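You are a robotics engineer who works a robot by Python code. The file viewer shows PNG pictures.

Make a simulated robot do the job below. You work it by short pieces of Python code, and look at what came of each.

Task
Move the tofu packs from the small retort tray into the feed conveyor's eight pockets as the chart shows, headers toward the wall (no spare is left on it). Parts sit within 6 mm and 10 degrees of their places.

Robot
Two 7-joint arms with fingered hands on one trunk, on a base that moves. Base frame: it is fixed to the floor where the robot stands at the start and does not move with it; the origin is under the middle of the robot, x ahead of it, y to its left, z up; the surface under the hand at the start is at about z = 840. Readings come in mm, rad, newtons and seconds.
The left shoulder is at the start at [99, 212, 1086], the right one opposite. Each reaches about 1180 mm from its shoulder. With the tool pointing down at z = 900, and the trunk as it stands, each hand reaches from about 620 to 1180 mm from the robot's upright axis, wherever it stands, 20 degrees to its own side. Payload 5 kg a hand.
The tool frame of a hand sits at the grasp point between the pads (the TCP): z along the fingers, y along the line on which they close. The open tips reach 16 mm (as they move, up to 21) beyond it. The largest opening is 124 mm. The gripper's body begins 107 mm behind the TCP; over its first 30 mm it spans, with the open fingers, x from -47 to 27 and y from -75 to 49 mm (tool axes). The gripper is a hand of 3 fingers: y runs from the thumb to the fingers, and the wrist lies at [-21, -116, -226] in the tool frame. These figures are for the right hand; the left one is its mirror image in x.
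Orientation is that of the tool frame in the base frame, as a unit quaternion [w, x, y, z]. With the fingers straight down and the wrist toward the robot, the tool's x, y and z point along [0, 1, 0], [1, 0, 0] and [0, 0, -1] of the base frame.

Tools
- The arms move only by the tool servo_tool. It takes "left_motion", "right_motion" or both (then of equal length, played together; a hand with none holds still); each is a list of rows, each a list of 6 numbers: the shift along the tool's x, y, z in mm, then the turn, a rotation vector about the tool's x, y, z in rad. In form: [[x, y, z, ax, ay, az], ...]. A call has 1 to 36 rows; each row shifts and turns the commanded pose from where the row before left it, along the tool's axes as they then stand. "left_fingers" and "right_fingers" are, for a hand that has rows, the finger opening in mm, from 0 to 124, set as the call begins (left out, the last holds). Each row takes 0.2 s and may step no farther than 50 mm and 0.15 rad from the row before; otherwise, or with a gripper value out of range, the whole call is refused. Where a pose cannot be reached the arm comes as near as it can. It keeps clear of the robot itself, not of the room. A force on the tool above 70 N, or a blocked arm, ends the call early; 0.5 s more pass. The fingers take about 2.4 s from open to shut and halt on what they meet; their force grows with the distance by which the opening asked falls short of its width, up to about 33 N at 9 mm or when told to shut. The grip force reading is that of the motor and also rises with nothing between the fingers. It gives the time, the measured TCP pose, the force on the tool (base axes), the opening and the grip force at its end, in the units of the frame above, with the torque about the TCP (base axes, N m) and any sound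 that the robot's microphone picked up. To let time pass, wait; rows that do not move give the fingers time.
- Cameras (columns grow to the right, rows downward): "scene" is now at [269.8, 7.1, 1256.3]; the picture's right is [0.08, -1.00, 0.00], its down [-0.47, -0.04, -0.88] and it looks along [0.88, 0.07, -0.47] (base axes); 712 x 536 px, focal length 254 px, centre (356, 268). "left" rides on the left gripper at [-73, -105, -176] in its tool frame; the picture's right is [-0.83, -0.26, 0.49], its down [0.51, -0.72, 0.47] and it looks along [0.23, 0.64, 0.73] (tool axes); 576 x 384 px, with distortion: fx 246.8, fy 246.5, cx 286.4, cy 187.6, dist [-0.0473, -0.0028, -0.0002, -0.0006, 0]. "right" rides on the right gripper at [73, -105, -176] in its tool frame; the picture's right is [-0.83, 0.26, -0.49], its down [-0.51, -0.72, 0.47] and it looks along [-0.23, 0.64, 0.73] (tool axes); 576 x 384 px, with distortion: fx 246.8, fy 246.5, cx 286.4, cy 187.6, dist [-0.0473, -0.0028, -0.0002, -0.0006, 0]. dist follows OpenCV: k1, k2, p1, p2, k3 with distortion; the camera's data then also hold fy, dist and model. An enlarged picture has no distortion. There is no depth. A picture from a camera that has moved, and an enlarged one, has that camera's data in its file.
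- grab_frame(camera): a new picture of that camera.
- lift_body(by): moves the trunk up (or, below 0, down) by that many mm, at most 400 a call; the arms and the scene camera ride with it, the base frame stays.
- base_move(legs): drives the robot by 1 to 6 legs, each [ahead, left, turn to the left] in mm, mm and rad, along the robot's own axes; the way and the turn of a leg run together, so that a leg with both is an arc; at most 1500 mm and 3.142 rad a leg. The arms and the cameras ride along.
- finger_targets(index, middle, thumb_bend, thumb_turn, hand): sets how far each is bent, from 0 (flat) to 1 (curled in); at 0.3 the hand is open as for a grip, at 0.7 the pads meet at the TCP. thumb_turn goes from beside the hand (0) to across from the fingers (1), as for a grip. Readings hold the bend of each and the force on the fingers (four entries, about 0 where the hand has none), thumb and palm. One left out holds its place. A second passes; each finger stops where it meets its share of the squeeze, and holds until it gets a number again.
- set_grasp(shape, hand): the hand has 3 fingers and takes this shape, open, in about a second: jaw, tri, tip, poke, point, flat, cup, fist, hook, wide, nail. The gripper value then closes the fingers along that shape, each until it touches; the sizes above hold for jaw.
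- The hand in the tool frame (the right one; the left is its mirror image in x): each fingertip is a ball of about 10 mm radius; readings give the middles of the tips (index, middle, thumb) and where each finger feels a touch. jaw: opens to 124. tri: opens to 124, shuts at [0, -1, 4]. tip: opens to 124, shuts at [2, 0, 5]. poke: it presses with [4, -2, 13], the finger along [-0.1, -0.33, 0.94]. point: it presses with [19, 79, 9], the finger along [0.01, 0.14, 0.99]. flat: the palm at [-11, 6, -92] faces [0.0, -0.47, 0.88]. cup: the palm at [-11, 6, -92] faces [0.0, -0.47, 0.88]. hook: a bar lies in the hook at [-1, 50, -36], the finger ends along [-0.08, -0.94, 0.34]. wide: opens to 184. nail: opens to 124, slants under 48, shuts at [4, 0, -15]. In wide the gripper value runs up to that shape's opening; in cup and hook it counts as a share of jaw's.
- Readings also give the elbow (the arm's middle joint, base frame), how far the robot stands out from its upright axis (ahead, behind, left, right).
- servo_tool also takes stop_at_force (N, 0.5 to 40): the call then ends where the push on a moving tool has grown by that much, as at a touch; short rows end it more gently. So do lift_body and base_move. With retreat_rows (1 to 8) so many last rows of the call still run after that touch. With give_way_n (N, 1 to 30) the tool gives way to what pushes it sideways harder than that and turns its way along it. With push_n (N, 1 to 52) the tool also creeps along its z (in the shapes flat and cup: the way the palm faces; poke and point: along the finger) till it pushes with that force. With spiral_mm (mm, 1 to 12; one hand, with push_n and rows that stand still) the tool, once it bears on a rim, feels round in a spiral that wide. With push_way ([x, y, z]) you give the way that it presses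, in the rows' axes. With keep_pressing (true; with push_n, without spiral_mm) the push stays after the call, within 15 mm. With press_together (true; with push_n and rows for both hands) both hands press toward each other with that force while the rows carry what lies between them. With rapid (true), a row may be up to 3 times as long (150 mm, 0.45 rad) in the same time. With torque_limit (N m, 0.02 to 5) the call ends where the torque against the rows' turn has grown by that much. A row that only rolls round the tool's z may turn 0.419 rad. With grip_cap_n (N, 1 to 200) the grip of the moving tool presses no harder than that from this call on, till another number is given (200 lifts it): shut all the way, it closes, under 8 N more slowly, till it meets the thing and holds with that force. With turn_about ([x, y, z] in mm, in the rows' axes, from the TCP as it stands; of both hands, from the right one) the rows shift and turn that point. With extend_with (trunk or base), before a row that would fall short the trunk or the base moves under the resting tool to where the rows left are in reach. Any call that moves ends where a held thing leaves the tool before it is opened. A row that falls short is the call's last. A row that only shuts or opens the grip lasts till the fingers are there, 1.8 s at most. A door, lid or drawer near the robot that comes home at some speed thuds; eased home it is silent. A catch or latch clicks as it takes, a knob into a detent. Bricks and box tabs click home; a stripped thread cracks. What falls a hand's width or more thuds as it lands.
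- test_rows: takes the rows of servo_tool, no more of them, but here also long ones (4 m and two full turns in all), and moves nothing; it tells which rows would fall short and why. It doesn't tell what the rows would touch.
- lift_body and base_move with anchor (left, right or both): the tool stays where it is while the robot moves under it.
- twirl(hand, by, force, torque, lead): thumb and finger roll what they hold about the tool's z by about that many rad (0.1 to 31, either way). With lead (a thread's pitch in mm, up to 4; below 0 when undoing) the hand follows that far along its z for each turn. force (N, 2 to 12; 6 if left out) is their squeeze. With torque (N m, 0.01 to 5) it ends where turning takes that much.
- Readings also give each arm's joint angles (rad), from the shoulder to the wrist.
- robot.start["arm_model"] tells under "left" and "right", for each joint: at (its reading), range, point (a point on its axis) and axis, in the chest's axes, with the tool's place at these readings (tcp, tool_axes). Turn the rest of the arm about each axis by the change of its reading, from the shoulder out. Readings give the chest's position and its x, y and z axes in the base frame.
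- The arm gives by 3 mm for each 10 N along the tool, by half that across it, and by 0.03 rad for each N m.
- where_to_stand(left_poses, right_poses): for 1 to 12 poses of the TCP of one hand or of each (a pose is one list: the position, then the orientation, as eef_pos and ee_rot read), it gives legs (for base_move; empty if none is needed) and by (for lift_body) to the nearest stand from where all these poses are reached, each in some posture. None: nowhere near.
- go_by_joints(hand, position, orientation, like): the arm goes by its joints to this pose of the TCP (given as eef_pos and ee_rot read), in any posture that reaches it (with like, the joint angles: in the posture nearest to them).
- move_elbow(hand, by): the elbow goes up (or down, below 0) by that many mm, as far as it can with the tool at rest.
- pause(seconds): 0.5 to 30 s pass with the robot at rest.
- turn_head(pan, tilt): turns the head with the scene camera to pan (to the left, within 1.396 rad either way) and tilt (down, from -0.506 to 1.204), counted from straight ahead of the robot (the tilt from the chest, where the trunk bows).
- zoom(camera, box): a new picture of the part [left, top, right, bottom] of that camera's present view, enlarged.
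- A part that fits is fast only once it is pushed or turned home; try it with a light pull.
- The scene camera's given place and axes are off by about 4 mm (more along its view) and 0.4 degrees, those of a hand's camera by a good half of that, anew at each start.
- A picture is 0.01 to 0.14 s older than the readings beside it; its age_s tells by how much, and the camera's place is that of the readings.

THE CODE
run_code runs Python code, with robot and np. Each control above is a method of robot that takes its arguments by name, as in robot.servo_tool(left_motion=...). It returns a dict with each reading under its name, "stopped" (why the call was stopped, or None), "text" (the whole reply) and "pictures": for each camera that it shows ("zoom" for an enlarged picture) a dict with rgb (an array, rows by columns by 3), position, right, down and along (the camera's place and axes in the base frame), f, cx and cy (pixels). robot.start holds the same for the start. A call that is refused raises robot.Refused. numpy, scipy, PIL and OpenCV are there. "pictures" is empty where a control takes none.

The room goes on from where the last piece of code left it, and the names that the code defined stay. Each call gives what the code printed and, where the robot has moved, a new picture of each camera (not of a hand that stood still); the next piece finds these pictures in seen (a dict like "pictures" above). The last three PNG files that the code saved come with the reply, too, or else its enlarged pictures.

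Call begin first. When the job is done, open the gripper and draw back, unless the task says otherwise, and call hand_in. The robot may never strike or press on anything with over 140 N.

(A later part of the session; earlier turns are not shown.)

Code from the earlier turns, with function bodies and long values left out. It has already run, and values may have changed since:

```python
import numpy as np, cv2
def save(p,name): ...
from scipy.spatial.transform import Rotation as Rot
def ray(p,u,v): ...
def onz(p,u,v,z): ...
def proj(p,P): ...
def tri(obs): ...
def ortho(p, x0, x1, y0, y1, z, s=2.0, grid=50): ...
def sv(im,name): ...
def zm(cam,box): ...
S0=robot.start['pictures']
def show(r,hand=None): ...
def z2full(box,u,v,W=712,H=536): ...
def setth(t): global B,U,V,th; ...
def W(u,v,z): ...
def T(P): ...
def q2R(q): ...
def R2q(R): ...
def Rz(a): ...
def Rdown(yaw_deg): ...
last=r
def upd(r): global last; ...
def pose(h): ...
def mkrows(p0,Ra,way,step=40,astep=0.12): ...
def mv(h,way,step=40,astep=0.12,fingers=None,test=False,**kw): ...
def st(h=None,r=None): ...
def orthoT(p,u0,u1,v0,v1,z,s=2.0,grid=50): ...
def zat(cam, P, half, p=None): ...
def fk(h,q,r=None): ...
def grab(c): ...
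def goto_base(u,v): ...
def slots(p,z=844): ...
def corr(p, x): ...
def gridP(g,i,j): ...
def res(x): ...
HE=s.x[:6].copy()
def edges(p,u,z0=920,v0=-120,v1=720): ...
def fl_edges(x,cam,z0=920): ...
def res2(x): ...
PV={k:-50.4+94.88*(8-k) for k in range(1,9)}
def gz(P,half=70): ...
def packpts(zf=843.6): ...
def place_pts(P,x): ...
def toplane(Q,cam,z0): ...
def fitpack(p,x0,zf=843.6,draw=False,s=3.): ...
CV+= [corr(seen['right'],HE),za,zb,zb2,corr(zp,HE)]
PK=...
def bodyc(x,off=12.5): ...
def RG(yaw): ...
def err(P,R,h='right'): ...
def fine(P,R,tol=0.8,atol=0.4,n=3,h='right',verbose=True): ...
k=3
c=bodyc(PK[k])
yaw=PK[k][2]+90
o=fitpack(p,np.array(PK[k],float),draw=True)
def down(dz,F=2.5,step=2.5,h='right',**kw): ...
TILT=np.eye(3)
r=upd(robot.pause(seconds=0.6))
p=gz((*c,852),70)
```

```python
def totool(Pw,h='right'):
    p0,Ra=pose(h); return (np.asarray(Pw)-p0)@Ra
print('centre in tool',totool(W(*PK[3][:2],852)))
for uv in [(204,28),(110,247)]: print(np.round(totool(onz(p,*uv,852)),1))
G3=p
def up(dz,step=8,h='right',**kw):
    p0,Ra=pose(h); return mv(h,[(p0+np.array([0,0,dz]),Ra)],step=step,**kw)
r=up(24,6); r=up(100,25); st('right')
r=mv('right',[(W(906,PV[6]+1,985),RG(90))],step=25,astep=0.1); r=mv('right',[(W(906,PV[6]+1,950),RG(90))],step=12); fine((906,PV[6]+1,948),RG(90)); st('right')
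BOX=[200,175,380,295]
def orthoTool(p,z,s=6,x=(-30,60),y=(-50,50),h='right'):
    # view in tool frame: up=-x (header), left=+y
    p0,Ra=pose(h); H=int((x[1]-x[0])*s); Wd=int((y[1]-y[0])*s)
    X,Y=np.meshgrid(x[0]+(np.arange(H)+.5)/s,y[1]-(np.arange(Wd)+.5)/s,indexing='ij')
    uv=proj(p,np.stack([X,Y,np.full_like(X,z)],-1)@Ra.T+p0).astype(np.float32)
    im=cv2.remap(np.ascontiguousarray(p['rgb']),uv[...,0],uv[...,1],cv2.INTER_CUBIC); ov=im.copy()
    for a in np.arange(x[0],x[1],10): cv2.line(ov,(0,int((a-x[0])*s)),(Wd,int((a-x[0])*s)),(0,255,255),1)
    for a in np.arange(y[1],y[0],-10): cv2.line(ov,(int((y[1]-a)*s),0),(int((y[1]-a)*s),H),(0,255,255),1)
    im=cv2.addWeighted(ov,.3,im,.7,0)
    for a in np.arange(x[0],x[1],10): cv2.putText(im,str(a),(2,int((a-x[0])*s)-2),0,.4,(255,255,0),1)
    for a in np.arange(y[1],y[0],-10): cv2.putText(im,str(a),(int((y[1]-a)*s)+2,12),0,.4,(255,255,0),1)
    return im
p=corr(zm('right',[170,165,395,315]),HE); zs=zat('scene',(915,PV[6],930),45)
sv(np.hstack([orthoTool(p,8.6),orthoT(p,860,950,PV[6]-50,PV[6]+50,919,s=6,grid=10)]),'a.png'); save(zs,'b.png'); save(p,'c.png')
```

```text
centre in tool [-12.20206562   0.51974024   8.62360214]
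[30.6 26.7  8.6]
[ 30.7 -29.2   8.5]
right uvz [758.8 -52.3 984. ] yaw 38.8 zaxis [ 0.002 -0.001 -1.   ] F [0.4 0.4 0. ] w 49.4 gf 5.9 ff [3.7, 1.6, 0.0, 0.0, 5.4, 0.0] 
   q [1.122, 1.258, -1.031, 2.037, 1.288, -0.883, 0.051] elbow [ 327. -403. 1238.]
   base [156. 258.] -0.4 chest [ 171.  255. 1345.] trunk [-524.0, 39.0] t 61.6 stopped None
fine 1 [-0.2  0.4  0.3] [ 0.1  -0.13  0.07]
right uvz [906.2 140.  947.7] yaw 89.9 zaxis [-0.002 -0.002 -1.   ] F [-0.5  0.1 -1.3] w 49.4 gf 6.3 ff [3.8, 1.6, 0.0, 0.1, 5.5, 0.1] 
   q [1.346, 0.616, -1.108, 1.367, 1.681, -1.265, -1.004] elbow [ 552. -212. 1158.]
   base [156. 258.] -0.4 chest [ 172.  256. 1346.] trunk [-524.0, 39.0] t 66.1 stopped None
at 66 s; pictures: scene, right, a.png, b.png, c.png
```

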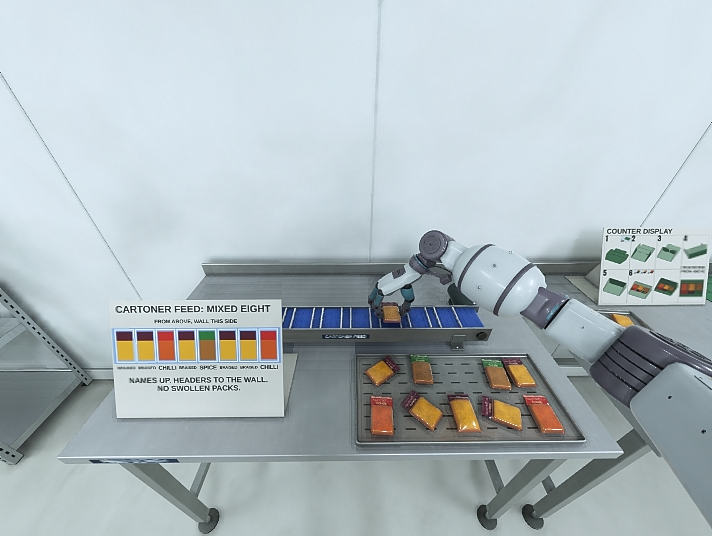

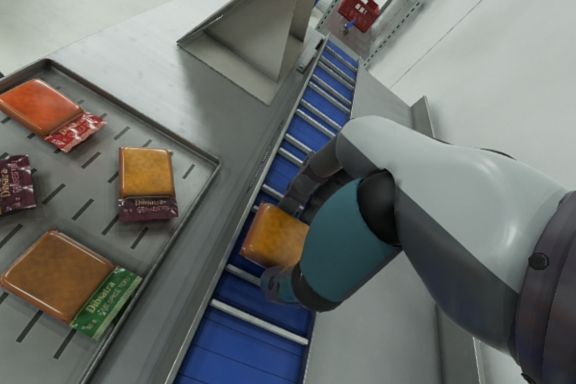

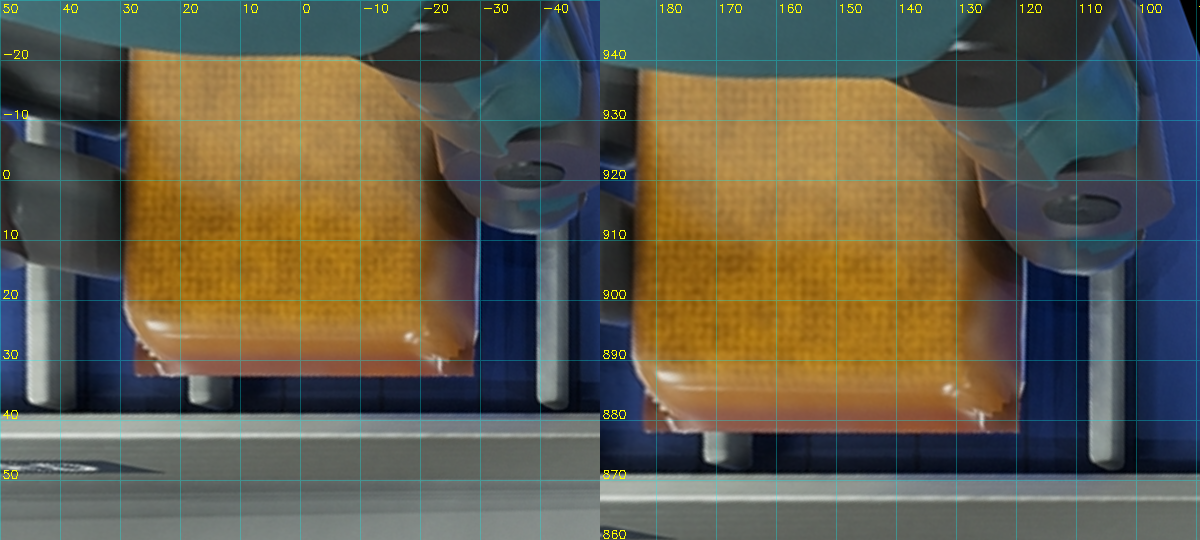

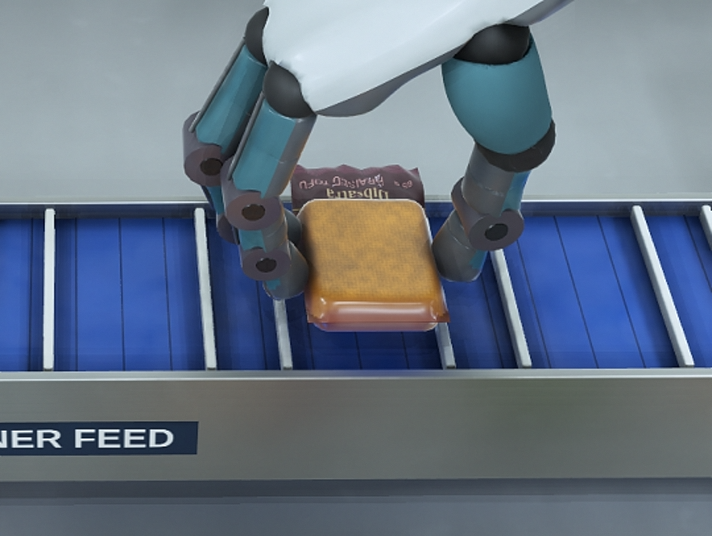

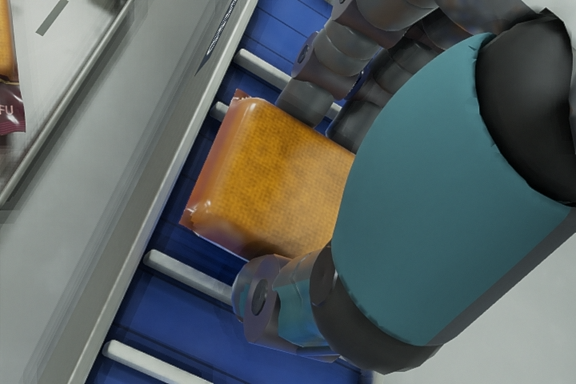

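```python
fine((905.5,139.2,940),RG(90),tol=0.6,n=4)
r=down(12,F=2.0,step=1.0); st('right'); print(r.get('right_touch'))
p=corr(zm('right',[170,165,395,315]),HE); zs=zat('scene',(915,PV[6],930),35)
sv(np.hstack([orthoTool(p,8.6),orthoT(p,860,950,PV[6]-50,PV[6]+50,919,s=6,grid=10)]),'a.png'); save(zs,'b.png')
```

```text
fine 3 [-0.3  1.6 -0.7] [-0.21  0.15 -0.16]
right uvz [906.1 136.9 934.4] yaw 90.2 zaxis [ 0.002  0.002 -1.   ] F [-0.4 -0.5  0.6] w 48.8 gf 6.1 ff [3.4, 1.8, 0.0, 0.0, 5.2, 0.1] 
   q [1.325, 0.614, -1.103, 1.356, 1.676, -1.255, -1.03] elbow [ 549. -210. 1151.]
   base [156. 258.] -0.4 chest [ 172.  257. 1346.] trunk [-524.0, 39.0] t 70.8 stopped stopped in row 9 (right hand): the force on the tool changed by as much as was asked; the commanded pose now lies on the row's line, as far along as the tool got
[[8.6, 24.2, 4.6], [-14.3, 23.9, 3.9], [-0.9, -28.4, 4.2]]
at 71 s; pictures: scene, right, a.png, b.png
```

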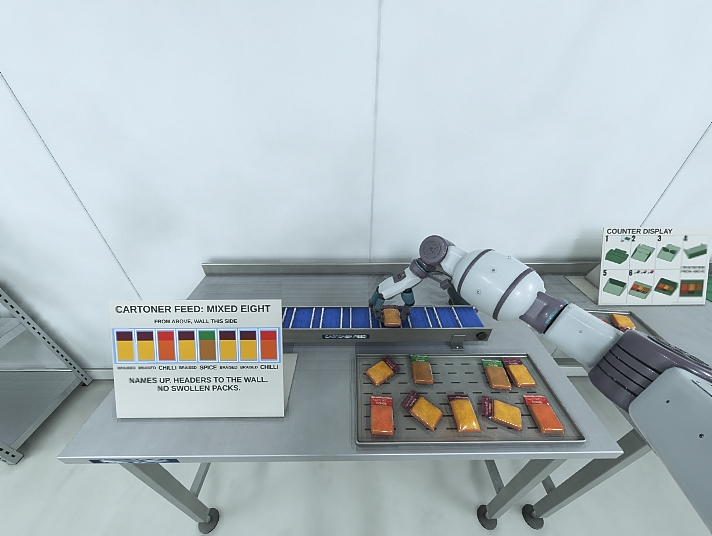

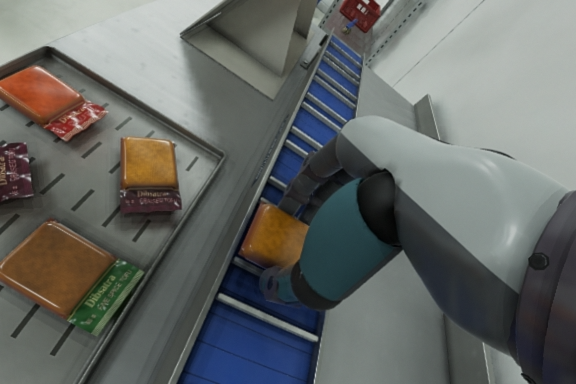

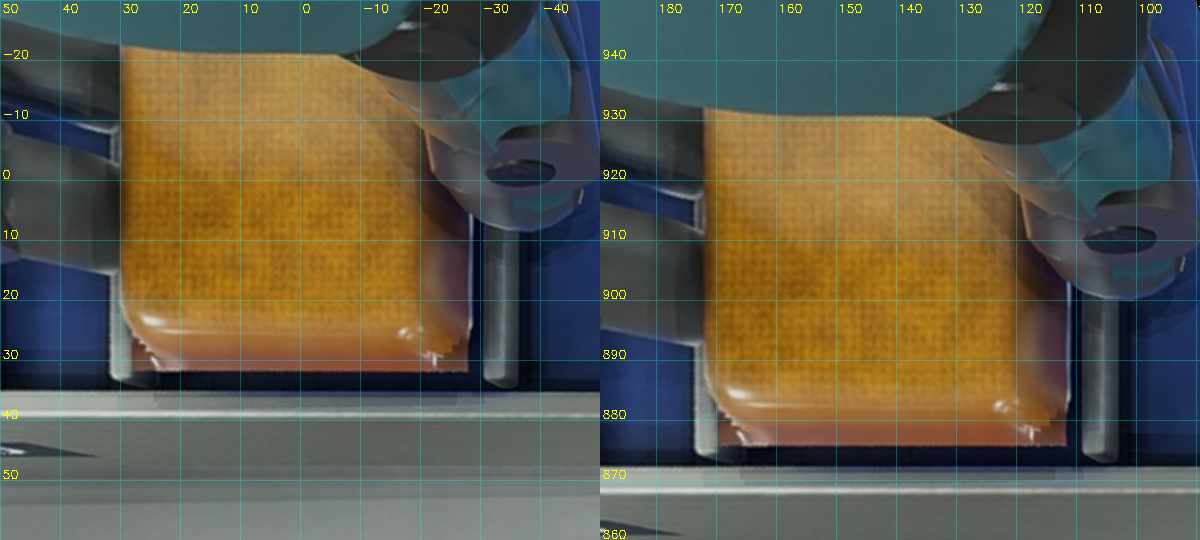

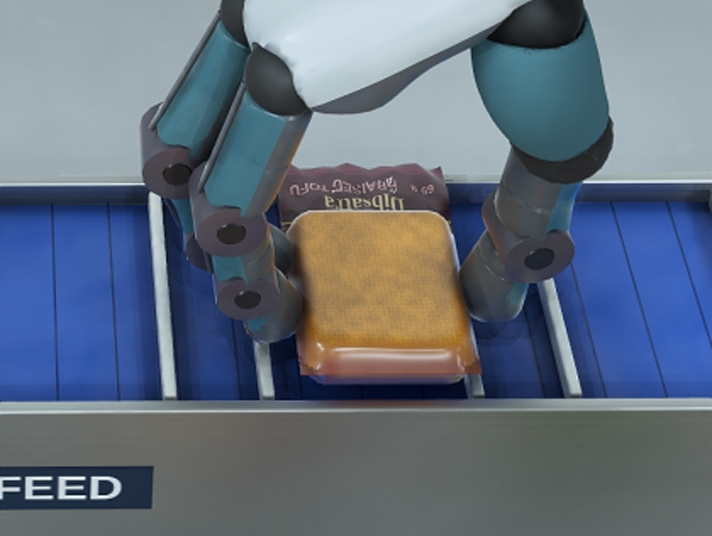

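```python
def rel(d,yawd=0,n=1,h='right',pad=1,**kw):
    p0,Ra=pose(h); dd=Ra.T@W(*d)/n; rv=Ra.T@np.array([0,0,np.radians(yawd)])/n
    return upd(robot.servo_tool(**{h+'_motion':[[float(x) for x in np.r_[dd,rv]]]*n+[[0]*6]*pad},**kw))
rel((0,0,1)); rel((0,1.7,0)); r=down(3,F=2.0,step=0.7); st('right')
r=upd(robot.servo_tool(right_motion=[[0]*6]*4,right_fingers=60)); st('right')
zs=zat('scene',(915,PV[6],930),35)
r=upd(robot.servo_tool(right_motion=[[0]*6]*2,right_fingers=68))
r=up(20,5); r=mv('right',[(W(975,PV[6]+70,1030),RG(90))],step=25); st('right')
p=gz((918,PV[6],920),70); o=fitpack(p,np.array([918,PV[6],0.]),zf=912,draw=True); print(o[:2])
zs2=zat('scene',(915,PV[6],920),30)
sv(orthoT(p,860,980,PV[6]-60,PV[6]+60,919.6,s=6,grid=10),'a.png'); save(zs,'b.png'); save(zs2,'c.png')
```

```text
right uvz [905.7 139.1 934. ] yaw 90.2 zaxis [ 0.003  0.004 -1.   ] F [0.2 0.2 0.8] w 48.4 gf 6.3 ff [4.6, 2.2, 0.0, 0.1, 5.5, 0.0] 
   q [1.325, 0.611, -1.101, 1.354, 1.676, -1.255, -1.03] elbow [ 549. -209. 1154.]
   base [156. 258.] -0.4 chest [ 172.  257. 1346.] trunk [-524.0, 39.0] t 73.0 stopped stopped in row 4 (right hand): the force on the tool changed by as much as was asked; the commanded pose now lies on the row's line, as far along as the tool got
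right uvz [907.  140.1 934.9] yaw 90.2 zaxis [ 0.004  0.001 -1.   ] F [ 0.6  0.4 -0.3] w 59.0 gf 0.1 ff [0.0, 0.2, 0.0, 0.0, 0.0, 0.0] 
   q [1.325, 0.611, -1.101, 1.354, 1.674, -1.255, -1.028] elbow [ 550. -210. 1155.]
   base [156. 258.] -0.4 chest [ 172.  257. 1346.] trunk [-524.0, 39.0] t 74.9 stopped None
right uvz [ 973.5  211.6 1029.2] yaw 90.2 zaxis [ 0.     0.002 -1.   ] F [-0.  -0.4 -0.4] w 66.5 gf 0.0 ff [0.0, 0.0, 0.0, 0.1, 0.0, 0.0] 
   q [1.496, 0.417, -1.1, 1.131, 1.682, -1.351, -0.998] elbow [ 615. -125. 1204.]
   base [156. 258.] -0.4 chest [ 171.  256. 1346.] trunk [-524.0, 39.0] t 78.5 stopped None
(array([917.94755134, 138.16296546,   0.61601854,   0.06881383]), np.float64(0.33502407472895307))
at 79 s; pictures: scene, right, a.png, b.png, c.png
```

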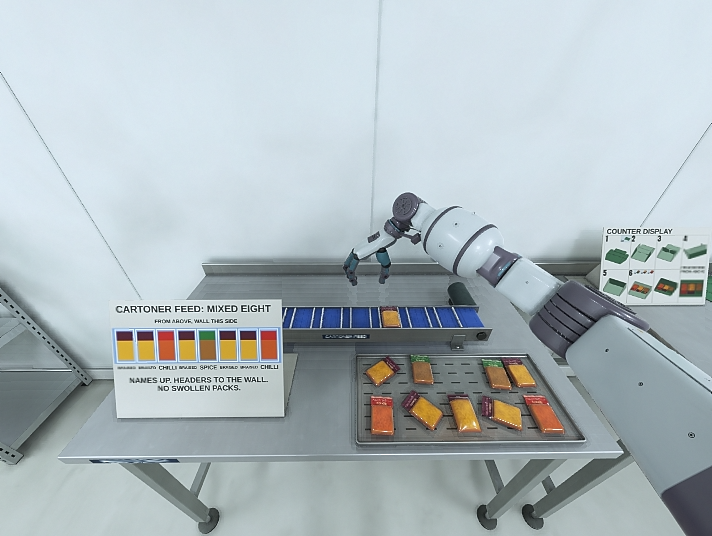

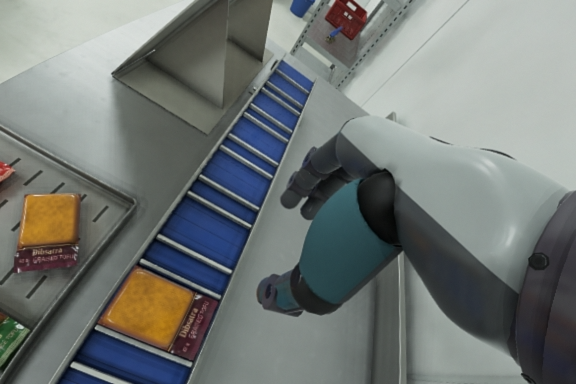

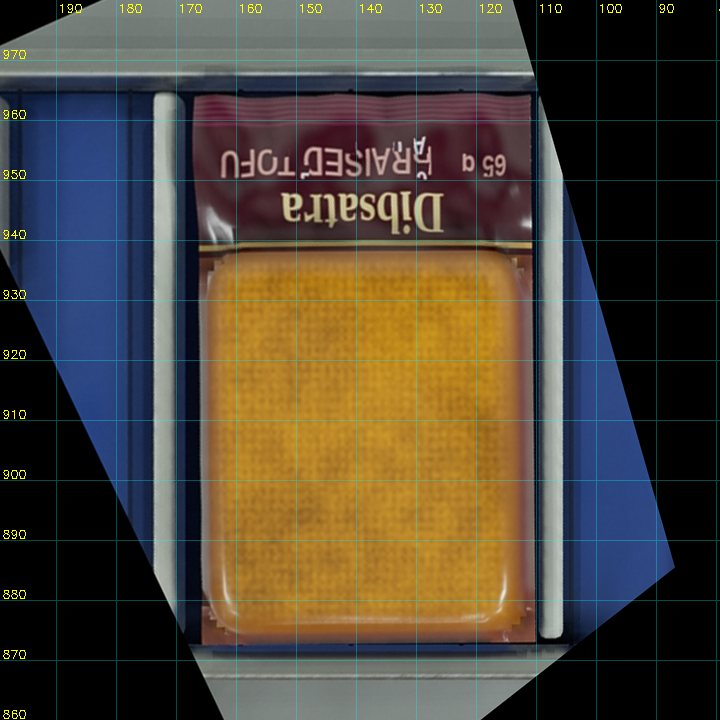

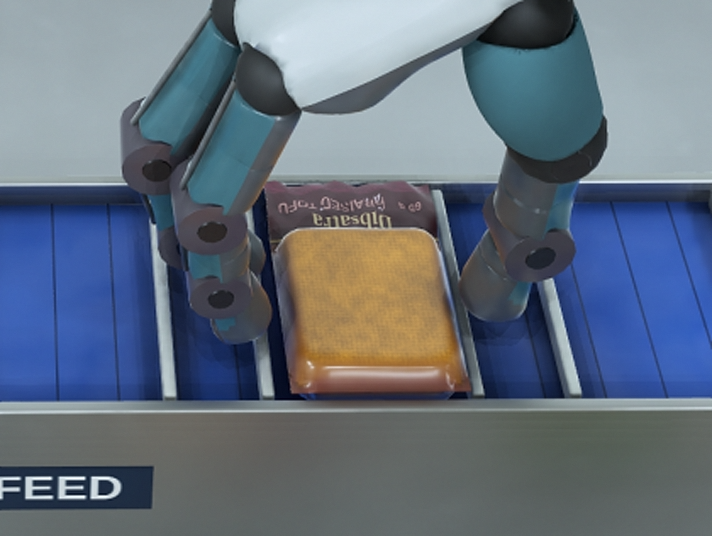

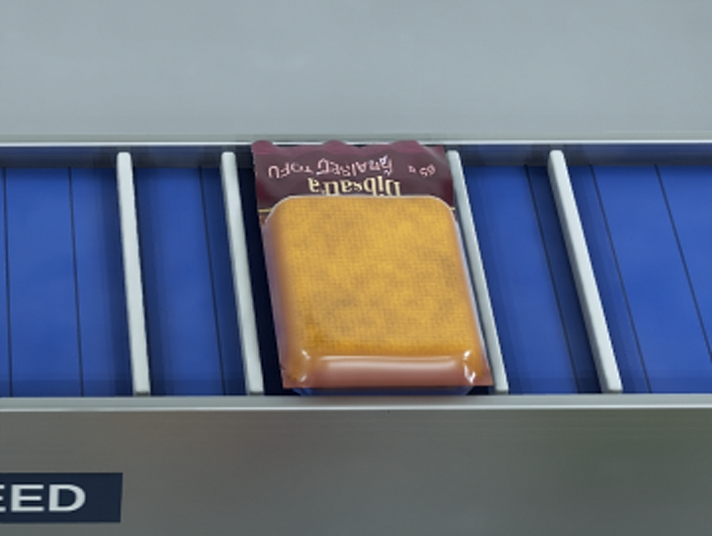

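```python
r=mv('right',[(W(790,-130,1040),RG(70))],step=35); st('right')
p=gz((700,-200,850),150); pr=corr(grab('right'),HE)
for k in (4,5,9,10):
    o=fitpack(pr,np.array(PK[k],float)); print(k,PK[k],o)
print(T(p['position']))
sv(np.hstack([orthoT(pr,570,840,-310,-60,z,s=3,grid=20) for z in (844,856)]),'a.png'); save(p,'b.png')
```

```text
right uvz [ 791.8 -133.3 1039.7] yaw 70.2 zaxis [ 0.001  0.002 -1.   ] F [ 1.1 -0.  -0.6] w 66.7 gf 0.0 ff [0.0, 0.0, 0.0, 0.0, 0.0, 0.0] 
   q [1.199, 1.208, -0.918, 1.707, 1.854, -1.208, -0.89] elbow [ 352. -393. 1238.]
   base [156. 258.] -0.4 chest [ 171.  257. 1345.] trunk [-524.0, 39.0] t 81.6 stopped None
4 (752, -153.7, -6.6) (array([ 751.47257821, -154.31293251,   -7.09229589,   -1.63127136]), np.float64(1.0983658818419602))
5 (758.2, -220.8, 1) (array([ 758.17859643, -221.82805165,    1.49912544,   -0.78771886]), np.float64(0.5896716043364018))
9 (644.3, -117.5, 66.5) (array([ 644.35348906, -117.25680417,   66.57246568,   -1.29642827]), np.float64(0.8695644110624642))
10 (641.7, -221.4, -2.4) None
[ 688.40732986 -209.07094772 1214.65228383]
at 82 s; pictures: scene, right, a.png, b.png
```

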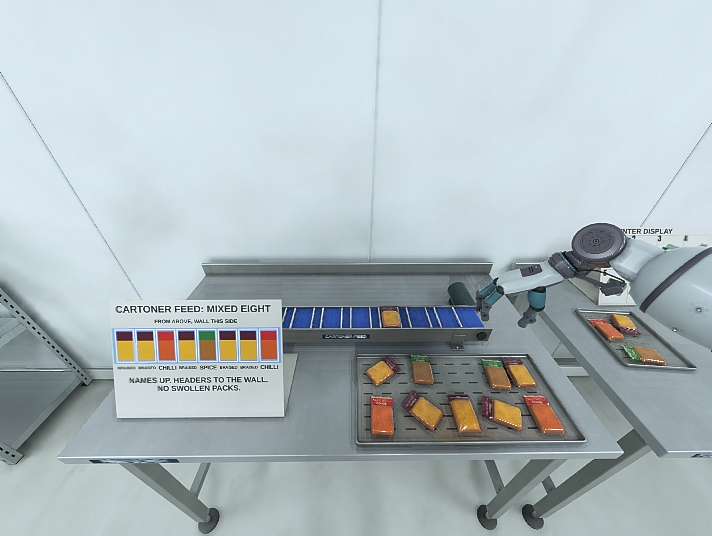

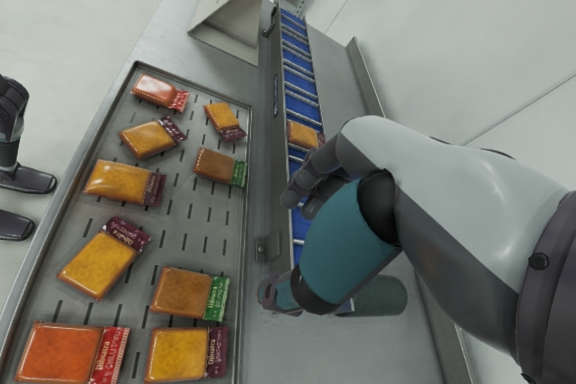

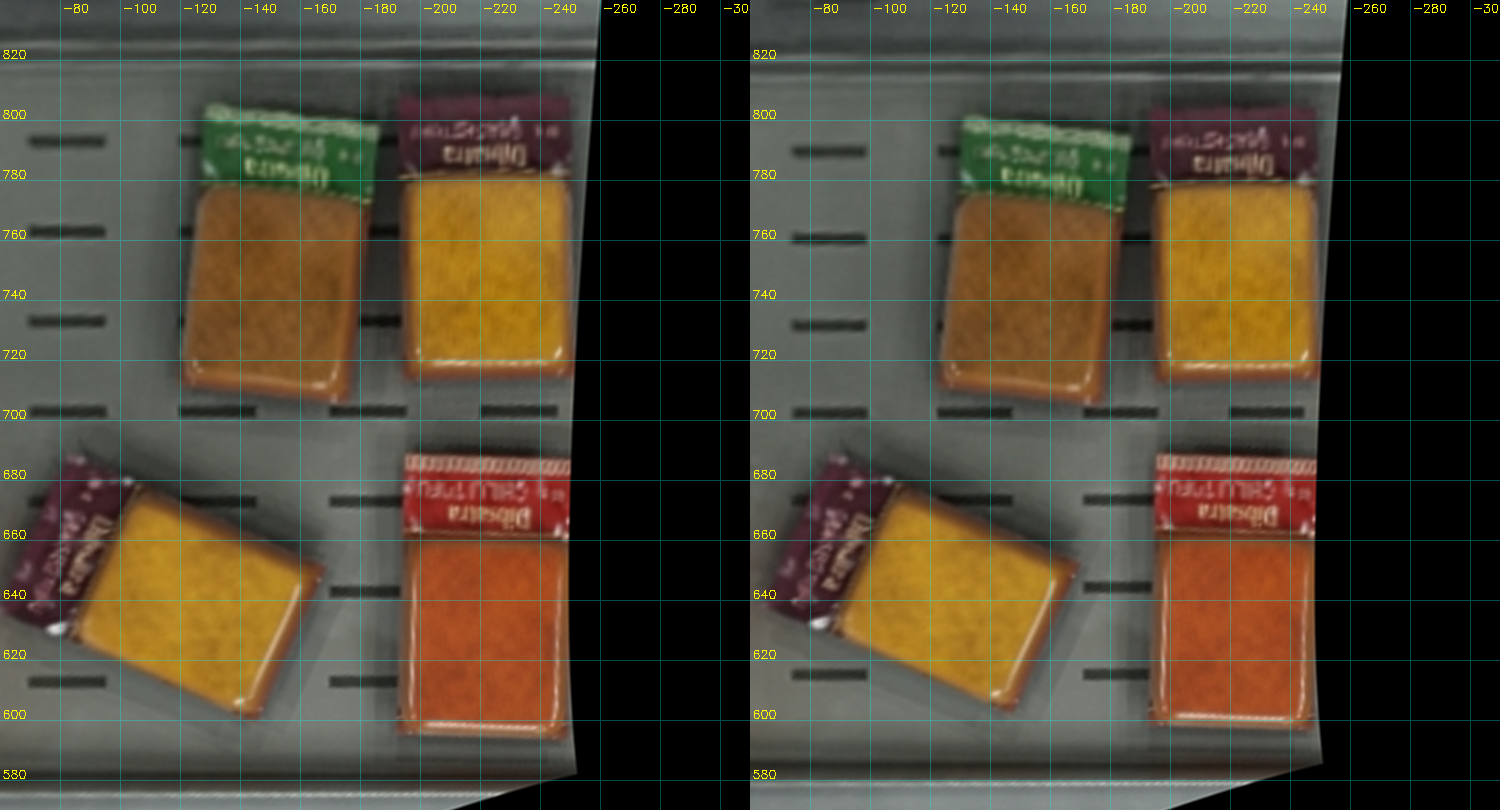

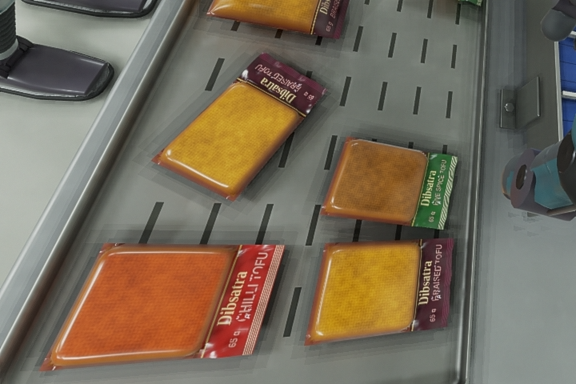

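```python
r=mv('right',[(W(790,-195,1040),RG(70))],step=35); st('right')
p=gz((700,-240,850),130); pr=corr(grab('right'),HE); print(T(p['position']))
for k in (5,10):
    o=fitpack(pr,np.array(PK[k],float)); print(k,PK[k],o)
zs=zat('scene',(700,-220,850),60)
sv(np.hstack([orthoT(p,580,830,-300,-170,852,s=4,grid=10),orthoT(zs,580,830,-300,-170,852,s=4,grid=10),orthoT(CV[3],580,830,-300,-170,852,s=4,grid=10)]),'a.png'); save(p,'b.png'); save(zs,'c.png')
```

```text
right uvz [ 788.8 -196.8 1039.6] yaw 69.7 zaxis [ 0.001  0.004 -1.   ] F [ 0.3 -0.2  0. ] w 66.7 gf 0.2 ff [0.0, 0.0, 0.0, 0.0, 0.0, 0.1] 
   q [1.192, 1.255, -0.913, 1.62, 1.922, -1.239, -1.012] elbow [ 336. -405. 1253.]
   base [156. 258.] -0.4 chest [ 171.  256. 1346.] trunk [-524.0, 39.0] t 82.4 stopped None
[ 685.33316699 -270.72959058 1215.45211151]
5 (758.2, -220.8, 1) (array([ 758.97691108, -220.65791061,    1.43765429,   -0.93155782]), np.float64(0.5896585907914946))
10 (641.7, -221.4, -2.4) (array([ 643.10876494, -221.17694593,   -2.09302678,   -0.19383389]), np.float64(0.5508551492794941))
at 82 s; pictures: scene, right, a.png, b.png, c.png
```

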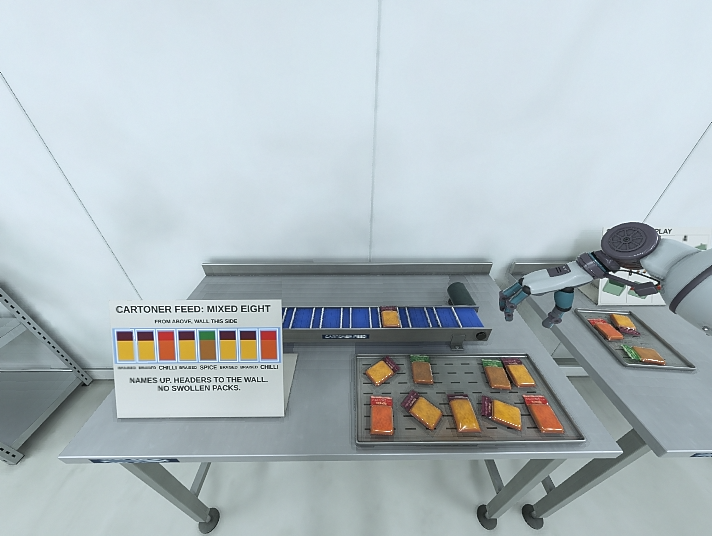

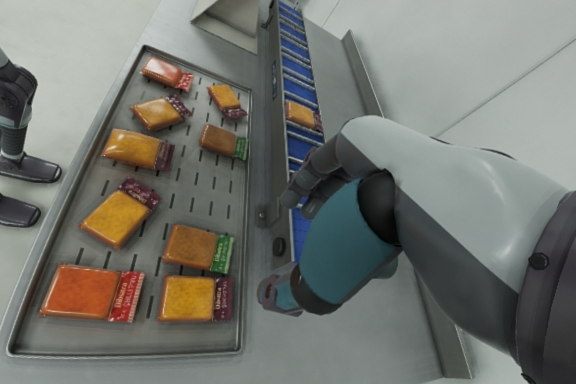

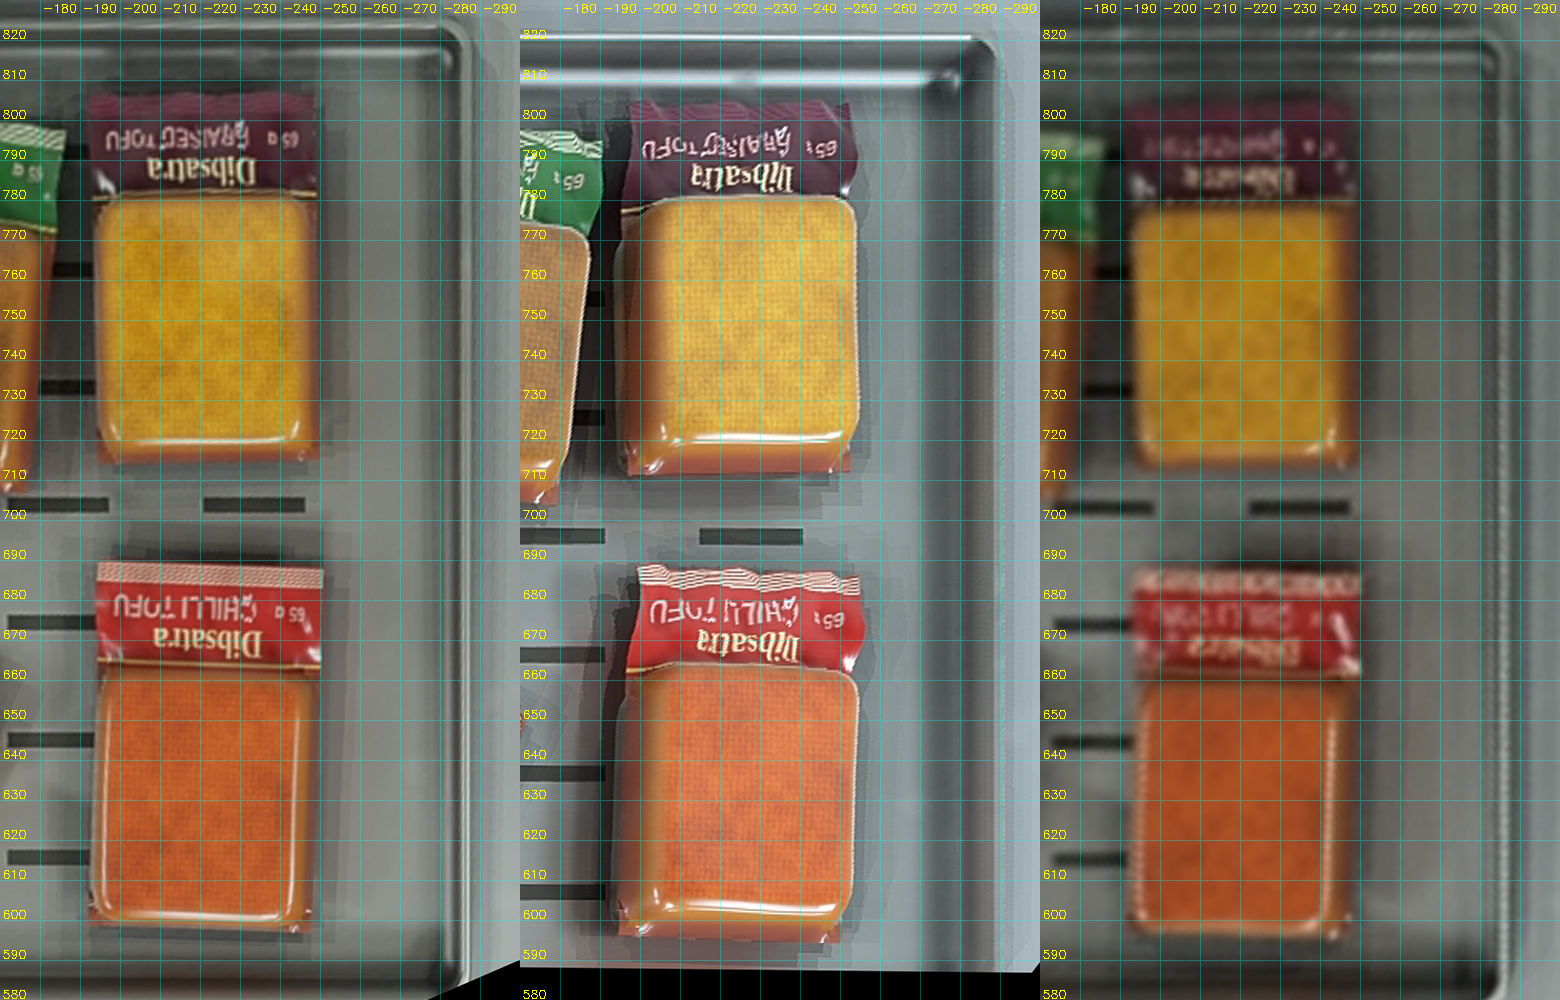

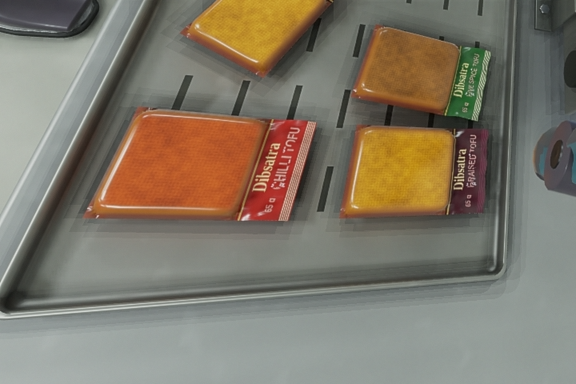

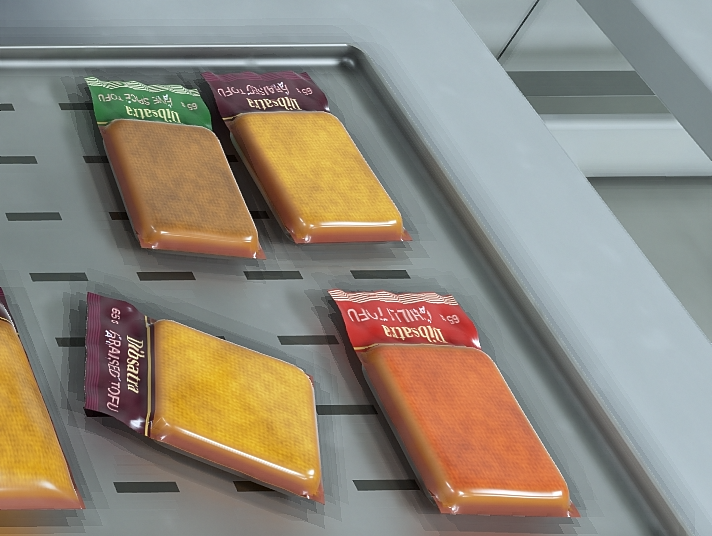

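```python
PK[5]=(758.6,-221.2,1.4); PK[10]=(643,-221.2,-2.1); PK[9]=(644.3,-117.4,66.5); PK[4]=(752,-154,-6.8)
def hover(k,op=66,dy=1.0,off=12.5,zh=885,via=990):
    global c,yaw
    yaw=PK[k][2]+90; a=np.radians(yaw)
    c=bodyc(PK[k],off)+dy*np.array([np.cos(a),np.sin(a)])
    r=mv('right',[(W(*c,via),RG(yaw))],fingers=op,step=35); 
    if r['stopped']: return
    r=mv('right',[(W(*c,zh+10),RG(yaw))],step=20)
    r=mv('right',[(W(*c,zh),RG(yaw))],step=5); r=upd(robot.pause(seconds=0.5)); print('err',*[np.round(x,1) for x in err((*c,zh),RG(yaw))]); st('right')
yaw=156.5; c=bodyc(PK[9])
r=mv('right',[(W(*c,1010),RG(yaw))],fingers=66,step=35); st('right')
pts,_=fk('right',last['right_joint angles']); print(np.round(T(pts)))
```

```text
right uvz [ 640.5 -127.  1009.2] yaw 156.9 zaxis [-0.001 -0.007 -1.   ] F [0.1 0.3 0.2] w 66.0 gf 0.1 ff [0.1, 0.0, 0.0, 0.1, 0.0, 0.1] 
   q [1.208, 1.143, -1.009, 1.854, 1.904, -1.932, -1.99] elbow [ 376. -381. 1223.]
   base [156. 258.] -0.4 chest [ 171.  257. 1346.] trunk [-524.0, 39.0] t 85.5 stopped None
[[ 189.  128. 1341.]
 [ 188.   45. 1341.]
 [ 235.  -86. 1305.]
 [ 378. -380. 1223.]
 [ 513. -326. 1221.]
 [ 757. -150. 1234.]
 [ 726. -138. 1190.]
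 [ 641. -127. 1009.]]
at 86 s; pictures: scene, right
```

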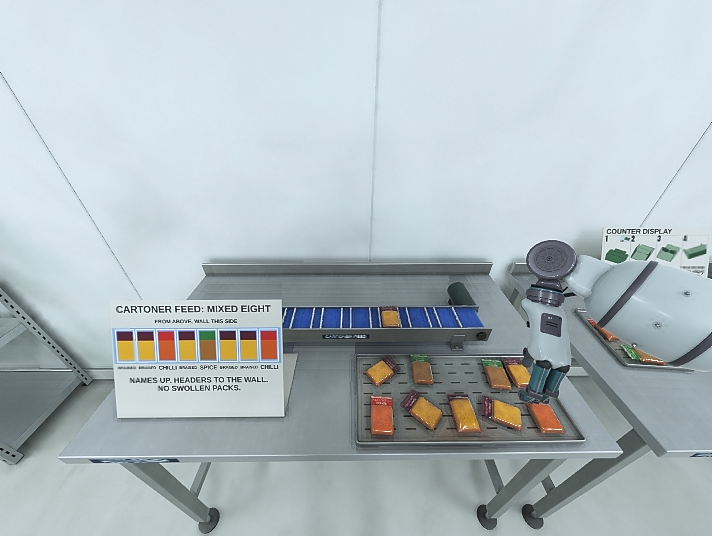

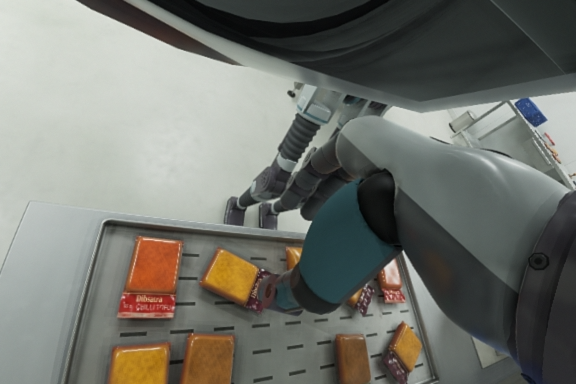

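```python
hover(9,op=65,dy=-0.5,zh=880,via=960)
def checkhover(k):
    p=gz((*c,852),85); im=orthoT(p,c[0]-70,c[0]+70,c[1]-70,c[1]+70,852,s=4,grid=20)
    p0,Ra=pose('right')
    for t_,rr in zip(last['right_fingertips'],(10,10,12)):
        q=T(p0+Ra@np.array(t_)); cv2.circle(im,(int((c[1]+70-q[1])*4),int((c[0]+70-q[0])*4)),rr*4,(255,0,0),1)
    zs=zat('scene',(*c,865),40); sv(im,'a.png'); save(zs,'b.png')
checkhover(9)
```

```text
err [ 0.3 -0.1  1.5] [ 0.   0.3 -0.3]
right uvz [ 639.5 -128.9  878.5] yaw 156.8 zaxis [ 0.004 -0.    -1.   ] F [0.7 0.3 0. ] w 66.0 gf 0.0 ff [0.0, 0.0, 0.0, 0.1, 0.1, 0.0] 
   q [1.073, 1.098, -1.084, 1.752, 1.751, -1.777, -2.133] elbow [ 374. -368. 1183.]
   base [156. 258.] -0.4 chest [ 171.  257. 1346.] trunk [-524.0, 39.0] t 89.2 stopped None
at 89 s; pictures: scene, right, a.png, b.png
```

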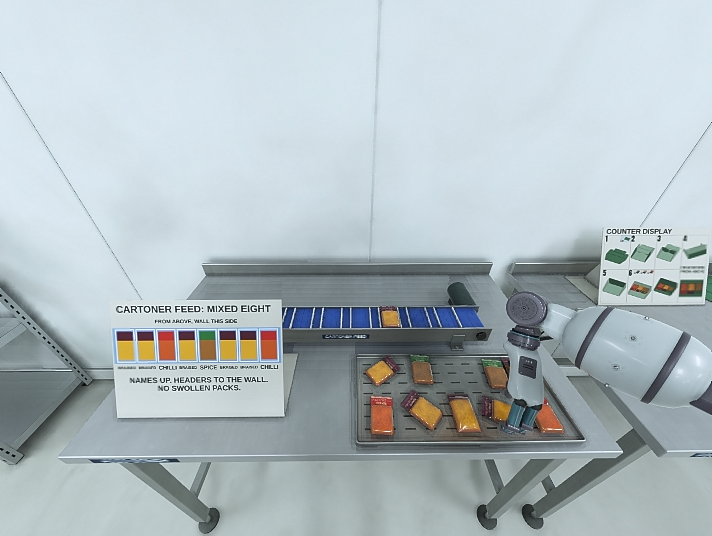

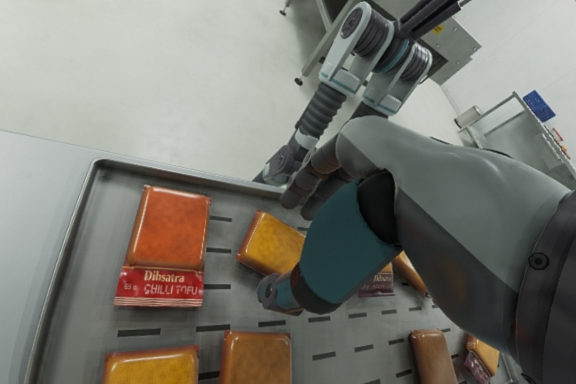

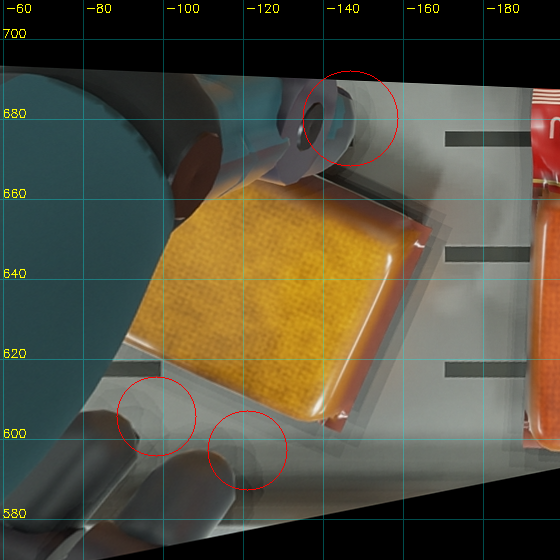

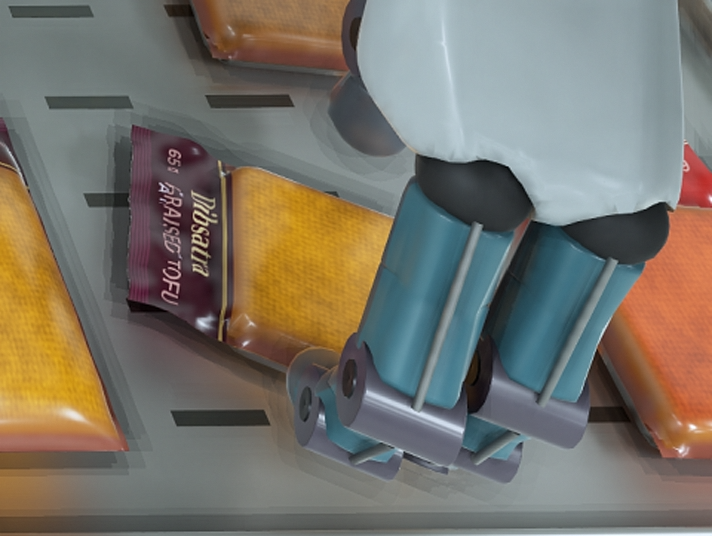

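```python
def grasp():
    global ZG
    z=T(pose('right')[0])[2]
    if z>868: 
        r=down(z-866,F=3,step=3)
        if r['stopped']: st('right'); print(r.get('right_touch')); return False
    r=down(9,F=2.0,step=1.0); zt=T(r['right_eef_pos'])[2]; print('touch z',round(zt,1),r.get('right_touch'),r['stopped'] and r['stopped'][:20])
    if zt>863.2: st('right'); return False
    rel((0,0,1.8))
    r=upd(robot.servo_tool(right_motion=[[0]*6]*7,right_fingers=35,grip_cap_n=6)); st('right'); print(r.get('right_touch'))
    ZG=T(r['right_eef_pos'])[2]
    ok=45<r['right_grip_width']<54 and r['right_gripper_force']>4
    if not ok: print('BAD GRIP'); return False
    r=up(24,6); 
    if r['stopped']: return False
    r=up(105,25); st('right')
    return not r['stopped']
def over(pk,zh=941,du=905.8,dv=1.0):
    r=mv('right',[(W(du,PV[pk]+dv,990),RG(90))],step=25,astep=0.1)
    if r['stopped']: return
    r=mv('right',[(W(du,PV[pk]+dv,zh+10),RG(90))],step=12); r=mv('right',[(W(du,PV[pk]+dv,zh),RG(90))],step=4); r=upd(robot.pause(seconds=0.5)); st('right')
def camtool(p):
    # tool pose that belongs to a raw right-camera picture
    C=np.array([p['right'],p['down'],p['along']],float).T
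    Rt=C@CM.T; return np.array(p['position'])-Rt@CP,Rt
# nominal mount from the start picture and later pairs
CM=q2R(robot.start['right_ee_rot']).T@np.array([S0['right']['right'],S0['right']['down'],S0['right']['along']]).T
CP=np.array([73.,-105,-176]); print(np.round(CM.T,3), q2R(robot.start['right_ee_rot']).T@(S0['right']['position']-np.array(robot.start['right_eef_pos'])))
def align(pk):
    raw=zm('right',[170,165,395,315]); p=corr(raw,HE); tp,tR=camtool(raw); tz=T(tp)
    zs_=tz[2]-(ZG-852)
    a=orthoT(p,860,930,PV[pk]-45,PV[pk]+45,zs_,s=8,grid=5); b=orthoT(p,860,930,PV[pk]-45,PV[pk]+45,919.3,s=8,grid=5)
    sv(np.hstack([a,b]),'a.png'); print('tool by picture',np.round(tz,1),'seal z',round(zs_,1),'model pocket v',round(PV[pk],1)); return p
if grasp():
    over(7); p=align(7); save(zat('scene',(915,PV[7],930),35),'b.png')
```

```text
[[-0.83   0.263 -0.492]
 [-0.508 -0.72   0.473]
 [-0.23   0.642  0.731]] [  71.3516601  -105.00095524 -174.7       ]
touch z 860.4 [[13.6, 46.1, 16.2], None, None] stopped in row 9 (ri
right uvz [ 639.4 -130.6  860.9] yaw 156.9 zaxis [ 0.004 -0.    -1.   ] F [-1.1  0.2 -0.1] w 47.9 gf 6.1 ff [3.7, 2.2, 0.0, 0.0, 5.9, 0.0] 
   q [1.054, 1.084, -1.089, 1.73, 1.73, -1.761, -2.15] elbow [ 373. -365. 1175.]
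   base [156. 258.] -0.4 chest [ 171.  257. 1346.] trunk [-525.0, 39.0] t 95.4 stopped None
[[8.9, 25.1, 5.6], [-15.3, 25.3, 4.8], [-0.3, -27.6, 4.8]]
right uvz [ 636.8 -129.9  991. ] yaw 156.9 zaxis [ 0.004 -0.    -1.   ] F [0.1 0.8 0.6] w 48.0 gf 5.3 ff [3.9, 2.0, 0.0, 0.1, 5.9, 0.0] 
   q [1.18, 1.152, -1.012, 1.85, 1.883, -1.902, -2.023] elbow [ 373. -380. 1222.]
   base [156. 258.] -0.4 chest [ 171.  257. 1345.] trunk [-525.0, 39.0] t 98.1 stopped None
right uvz [907.1  44.  942. ] yaw 89.7 zaxis [ 0.004 -0.001 -1.   ] F [ 0.1 -0.2 -0.7] w 48.0 gf 6.6 ff [3.7, 2.1, 0.1, 0.1, 5.9, 0.0] 
   q [1.272, 0.703, -0.995, 1.33, 1.696, -1.342, -1.14] elbow [ 520. -246. 1150.]
   base [156. 258.] -0.4 chest [ 169.  256. 1346.] trunk [-525.0, 39.0] t 104.1 stopped None
tool by picture [906.2  44.2 940.7] seal z 931.8 model pocket v 44.5
at 104 s; pictures: scene, right, a.png, b.png
```

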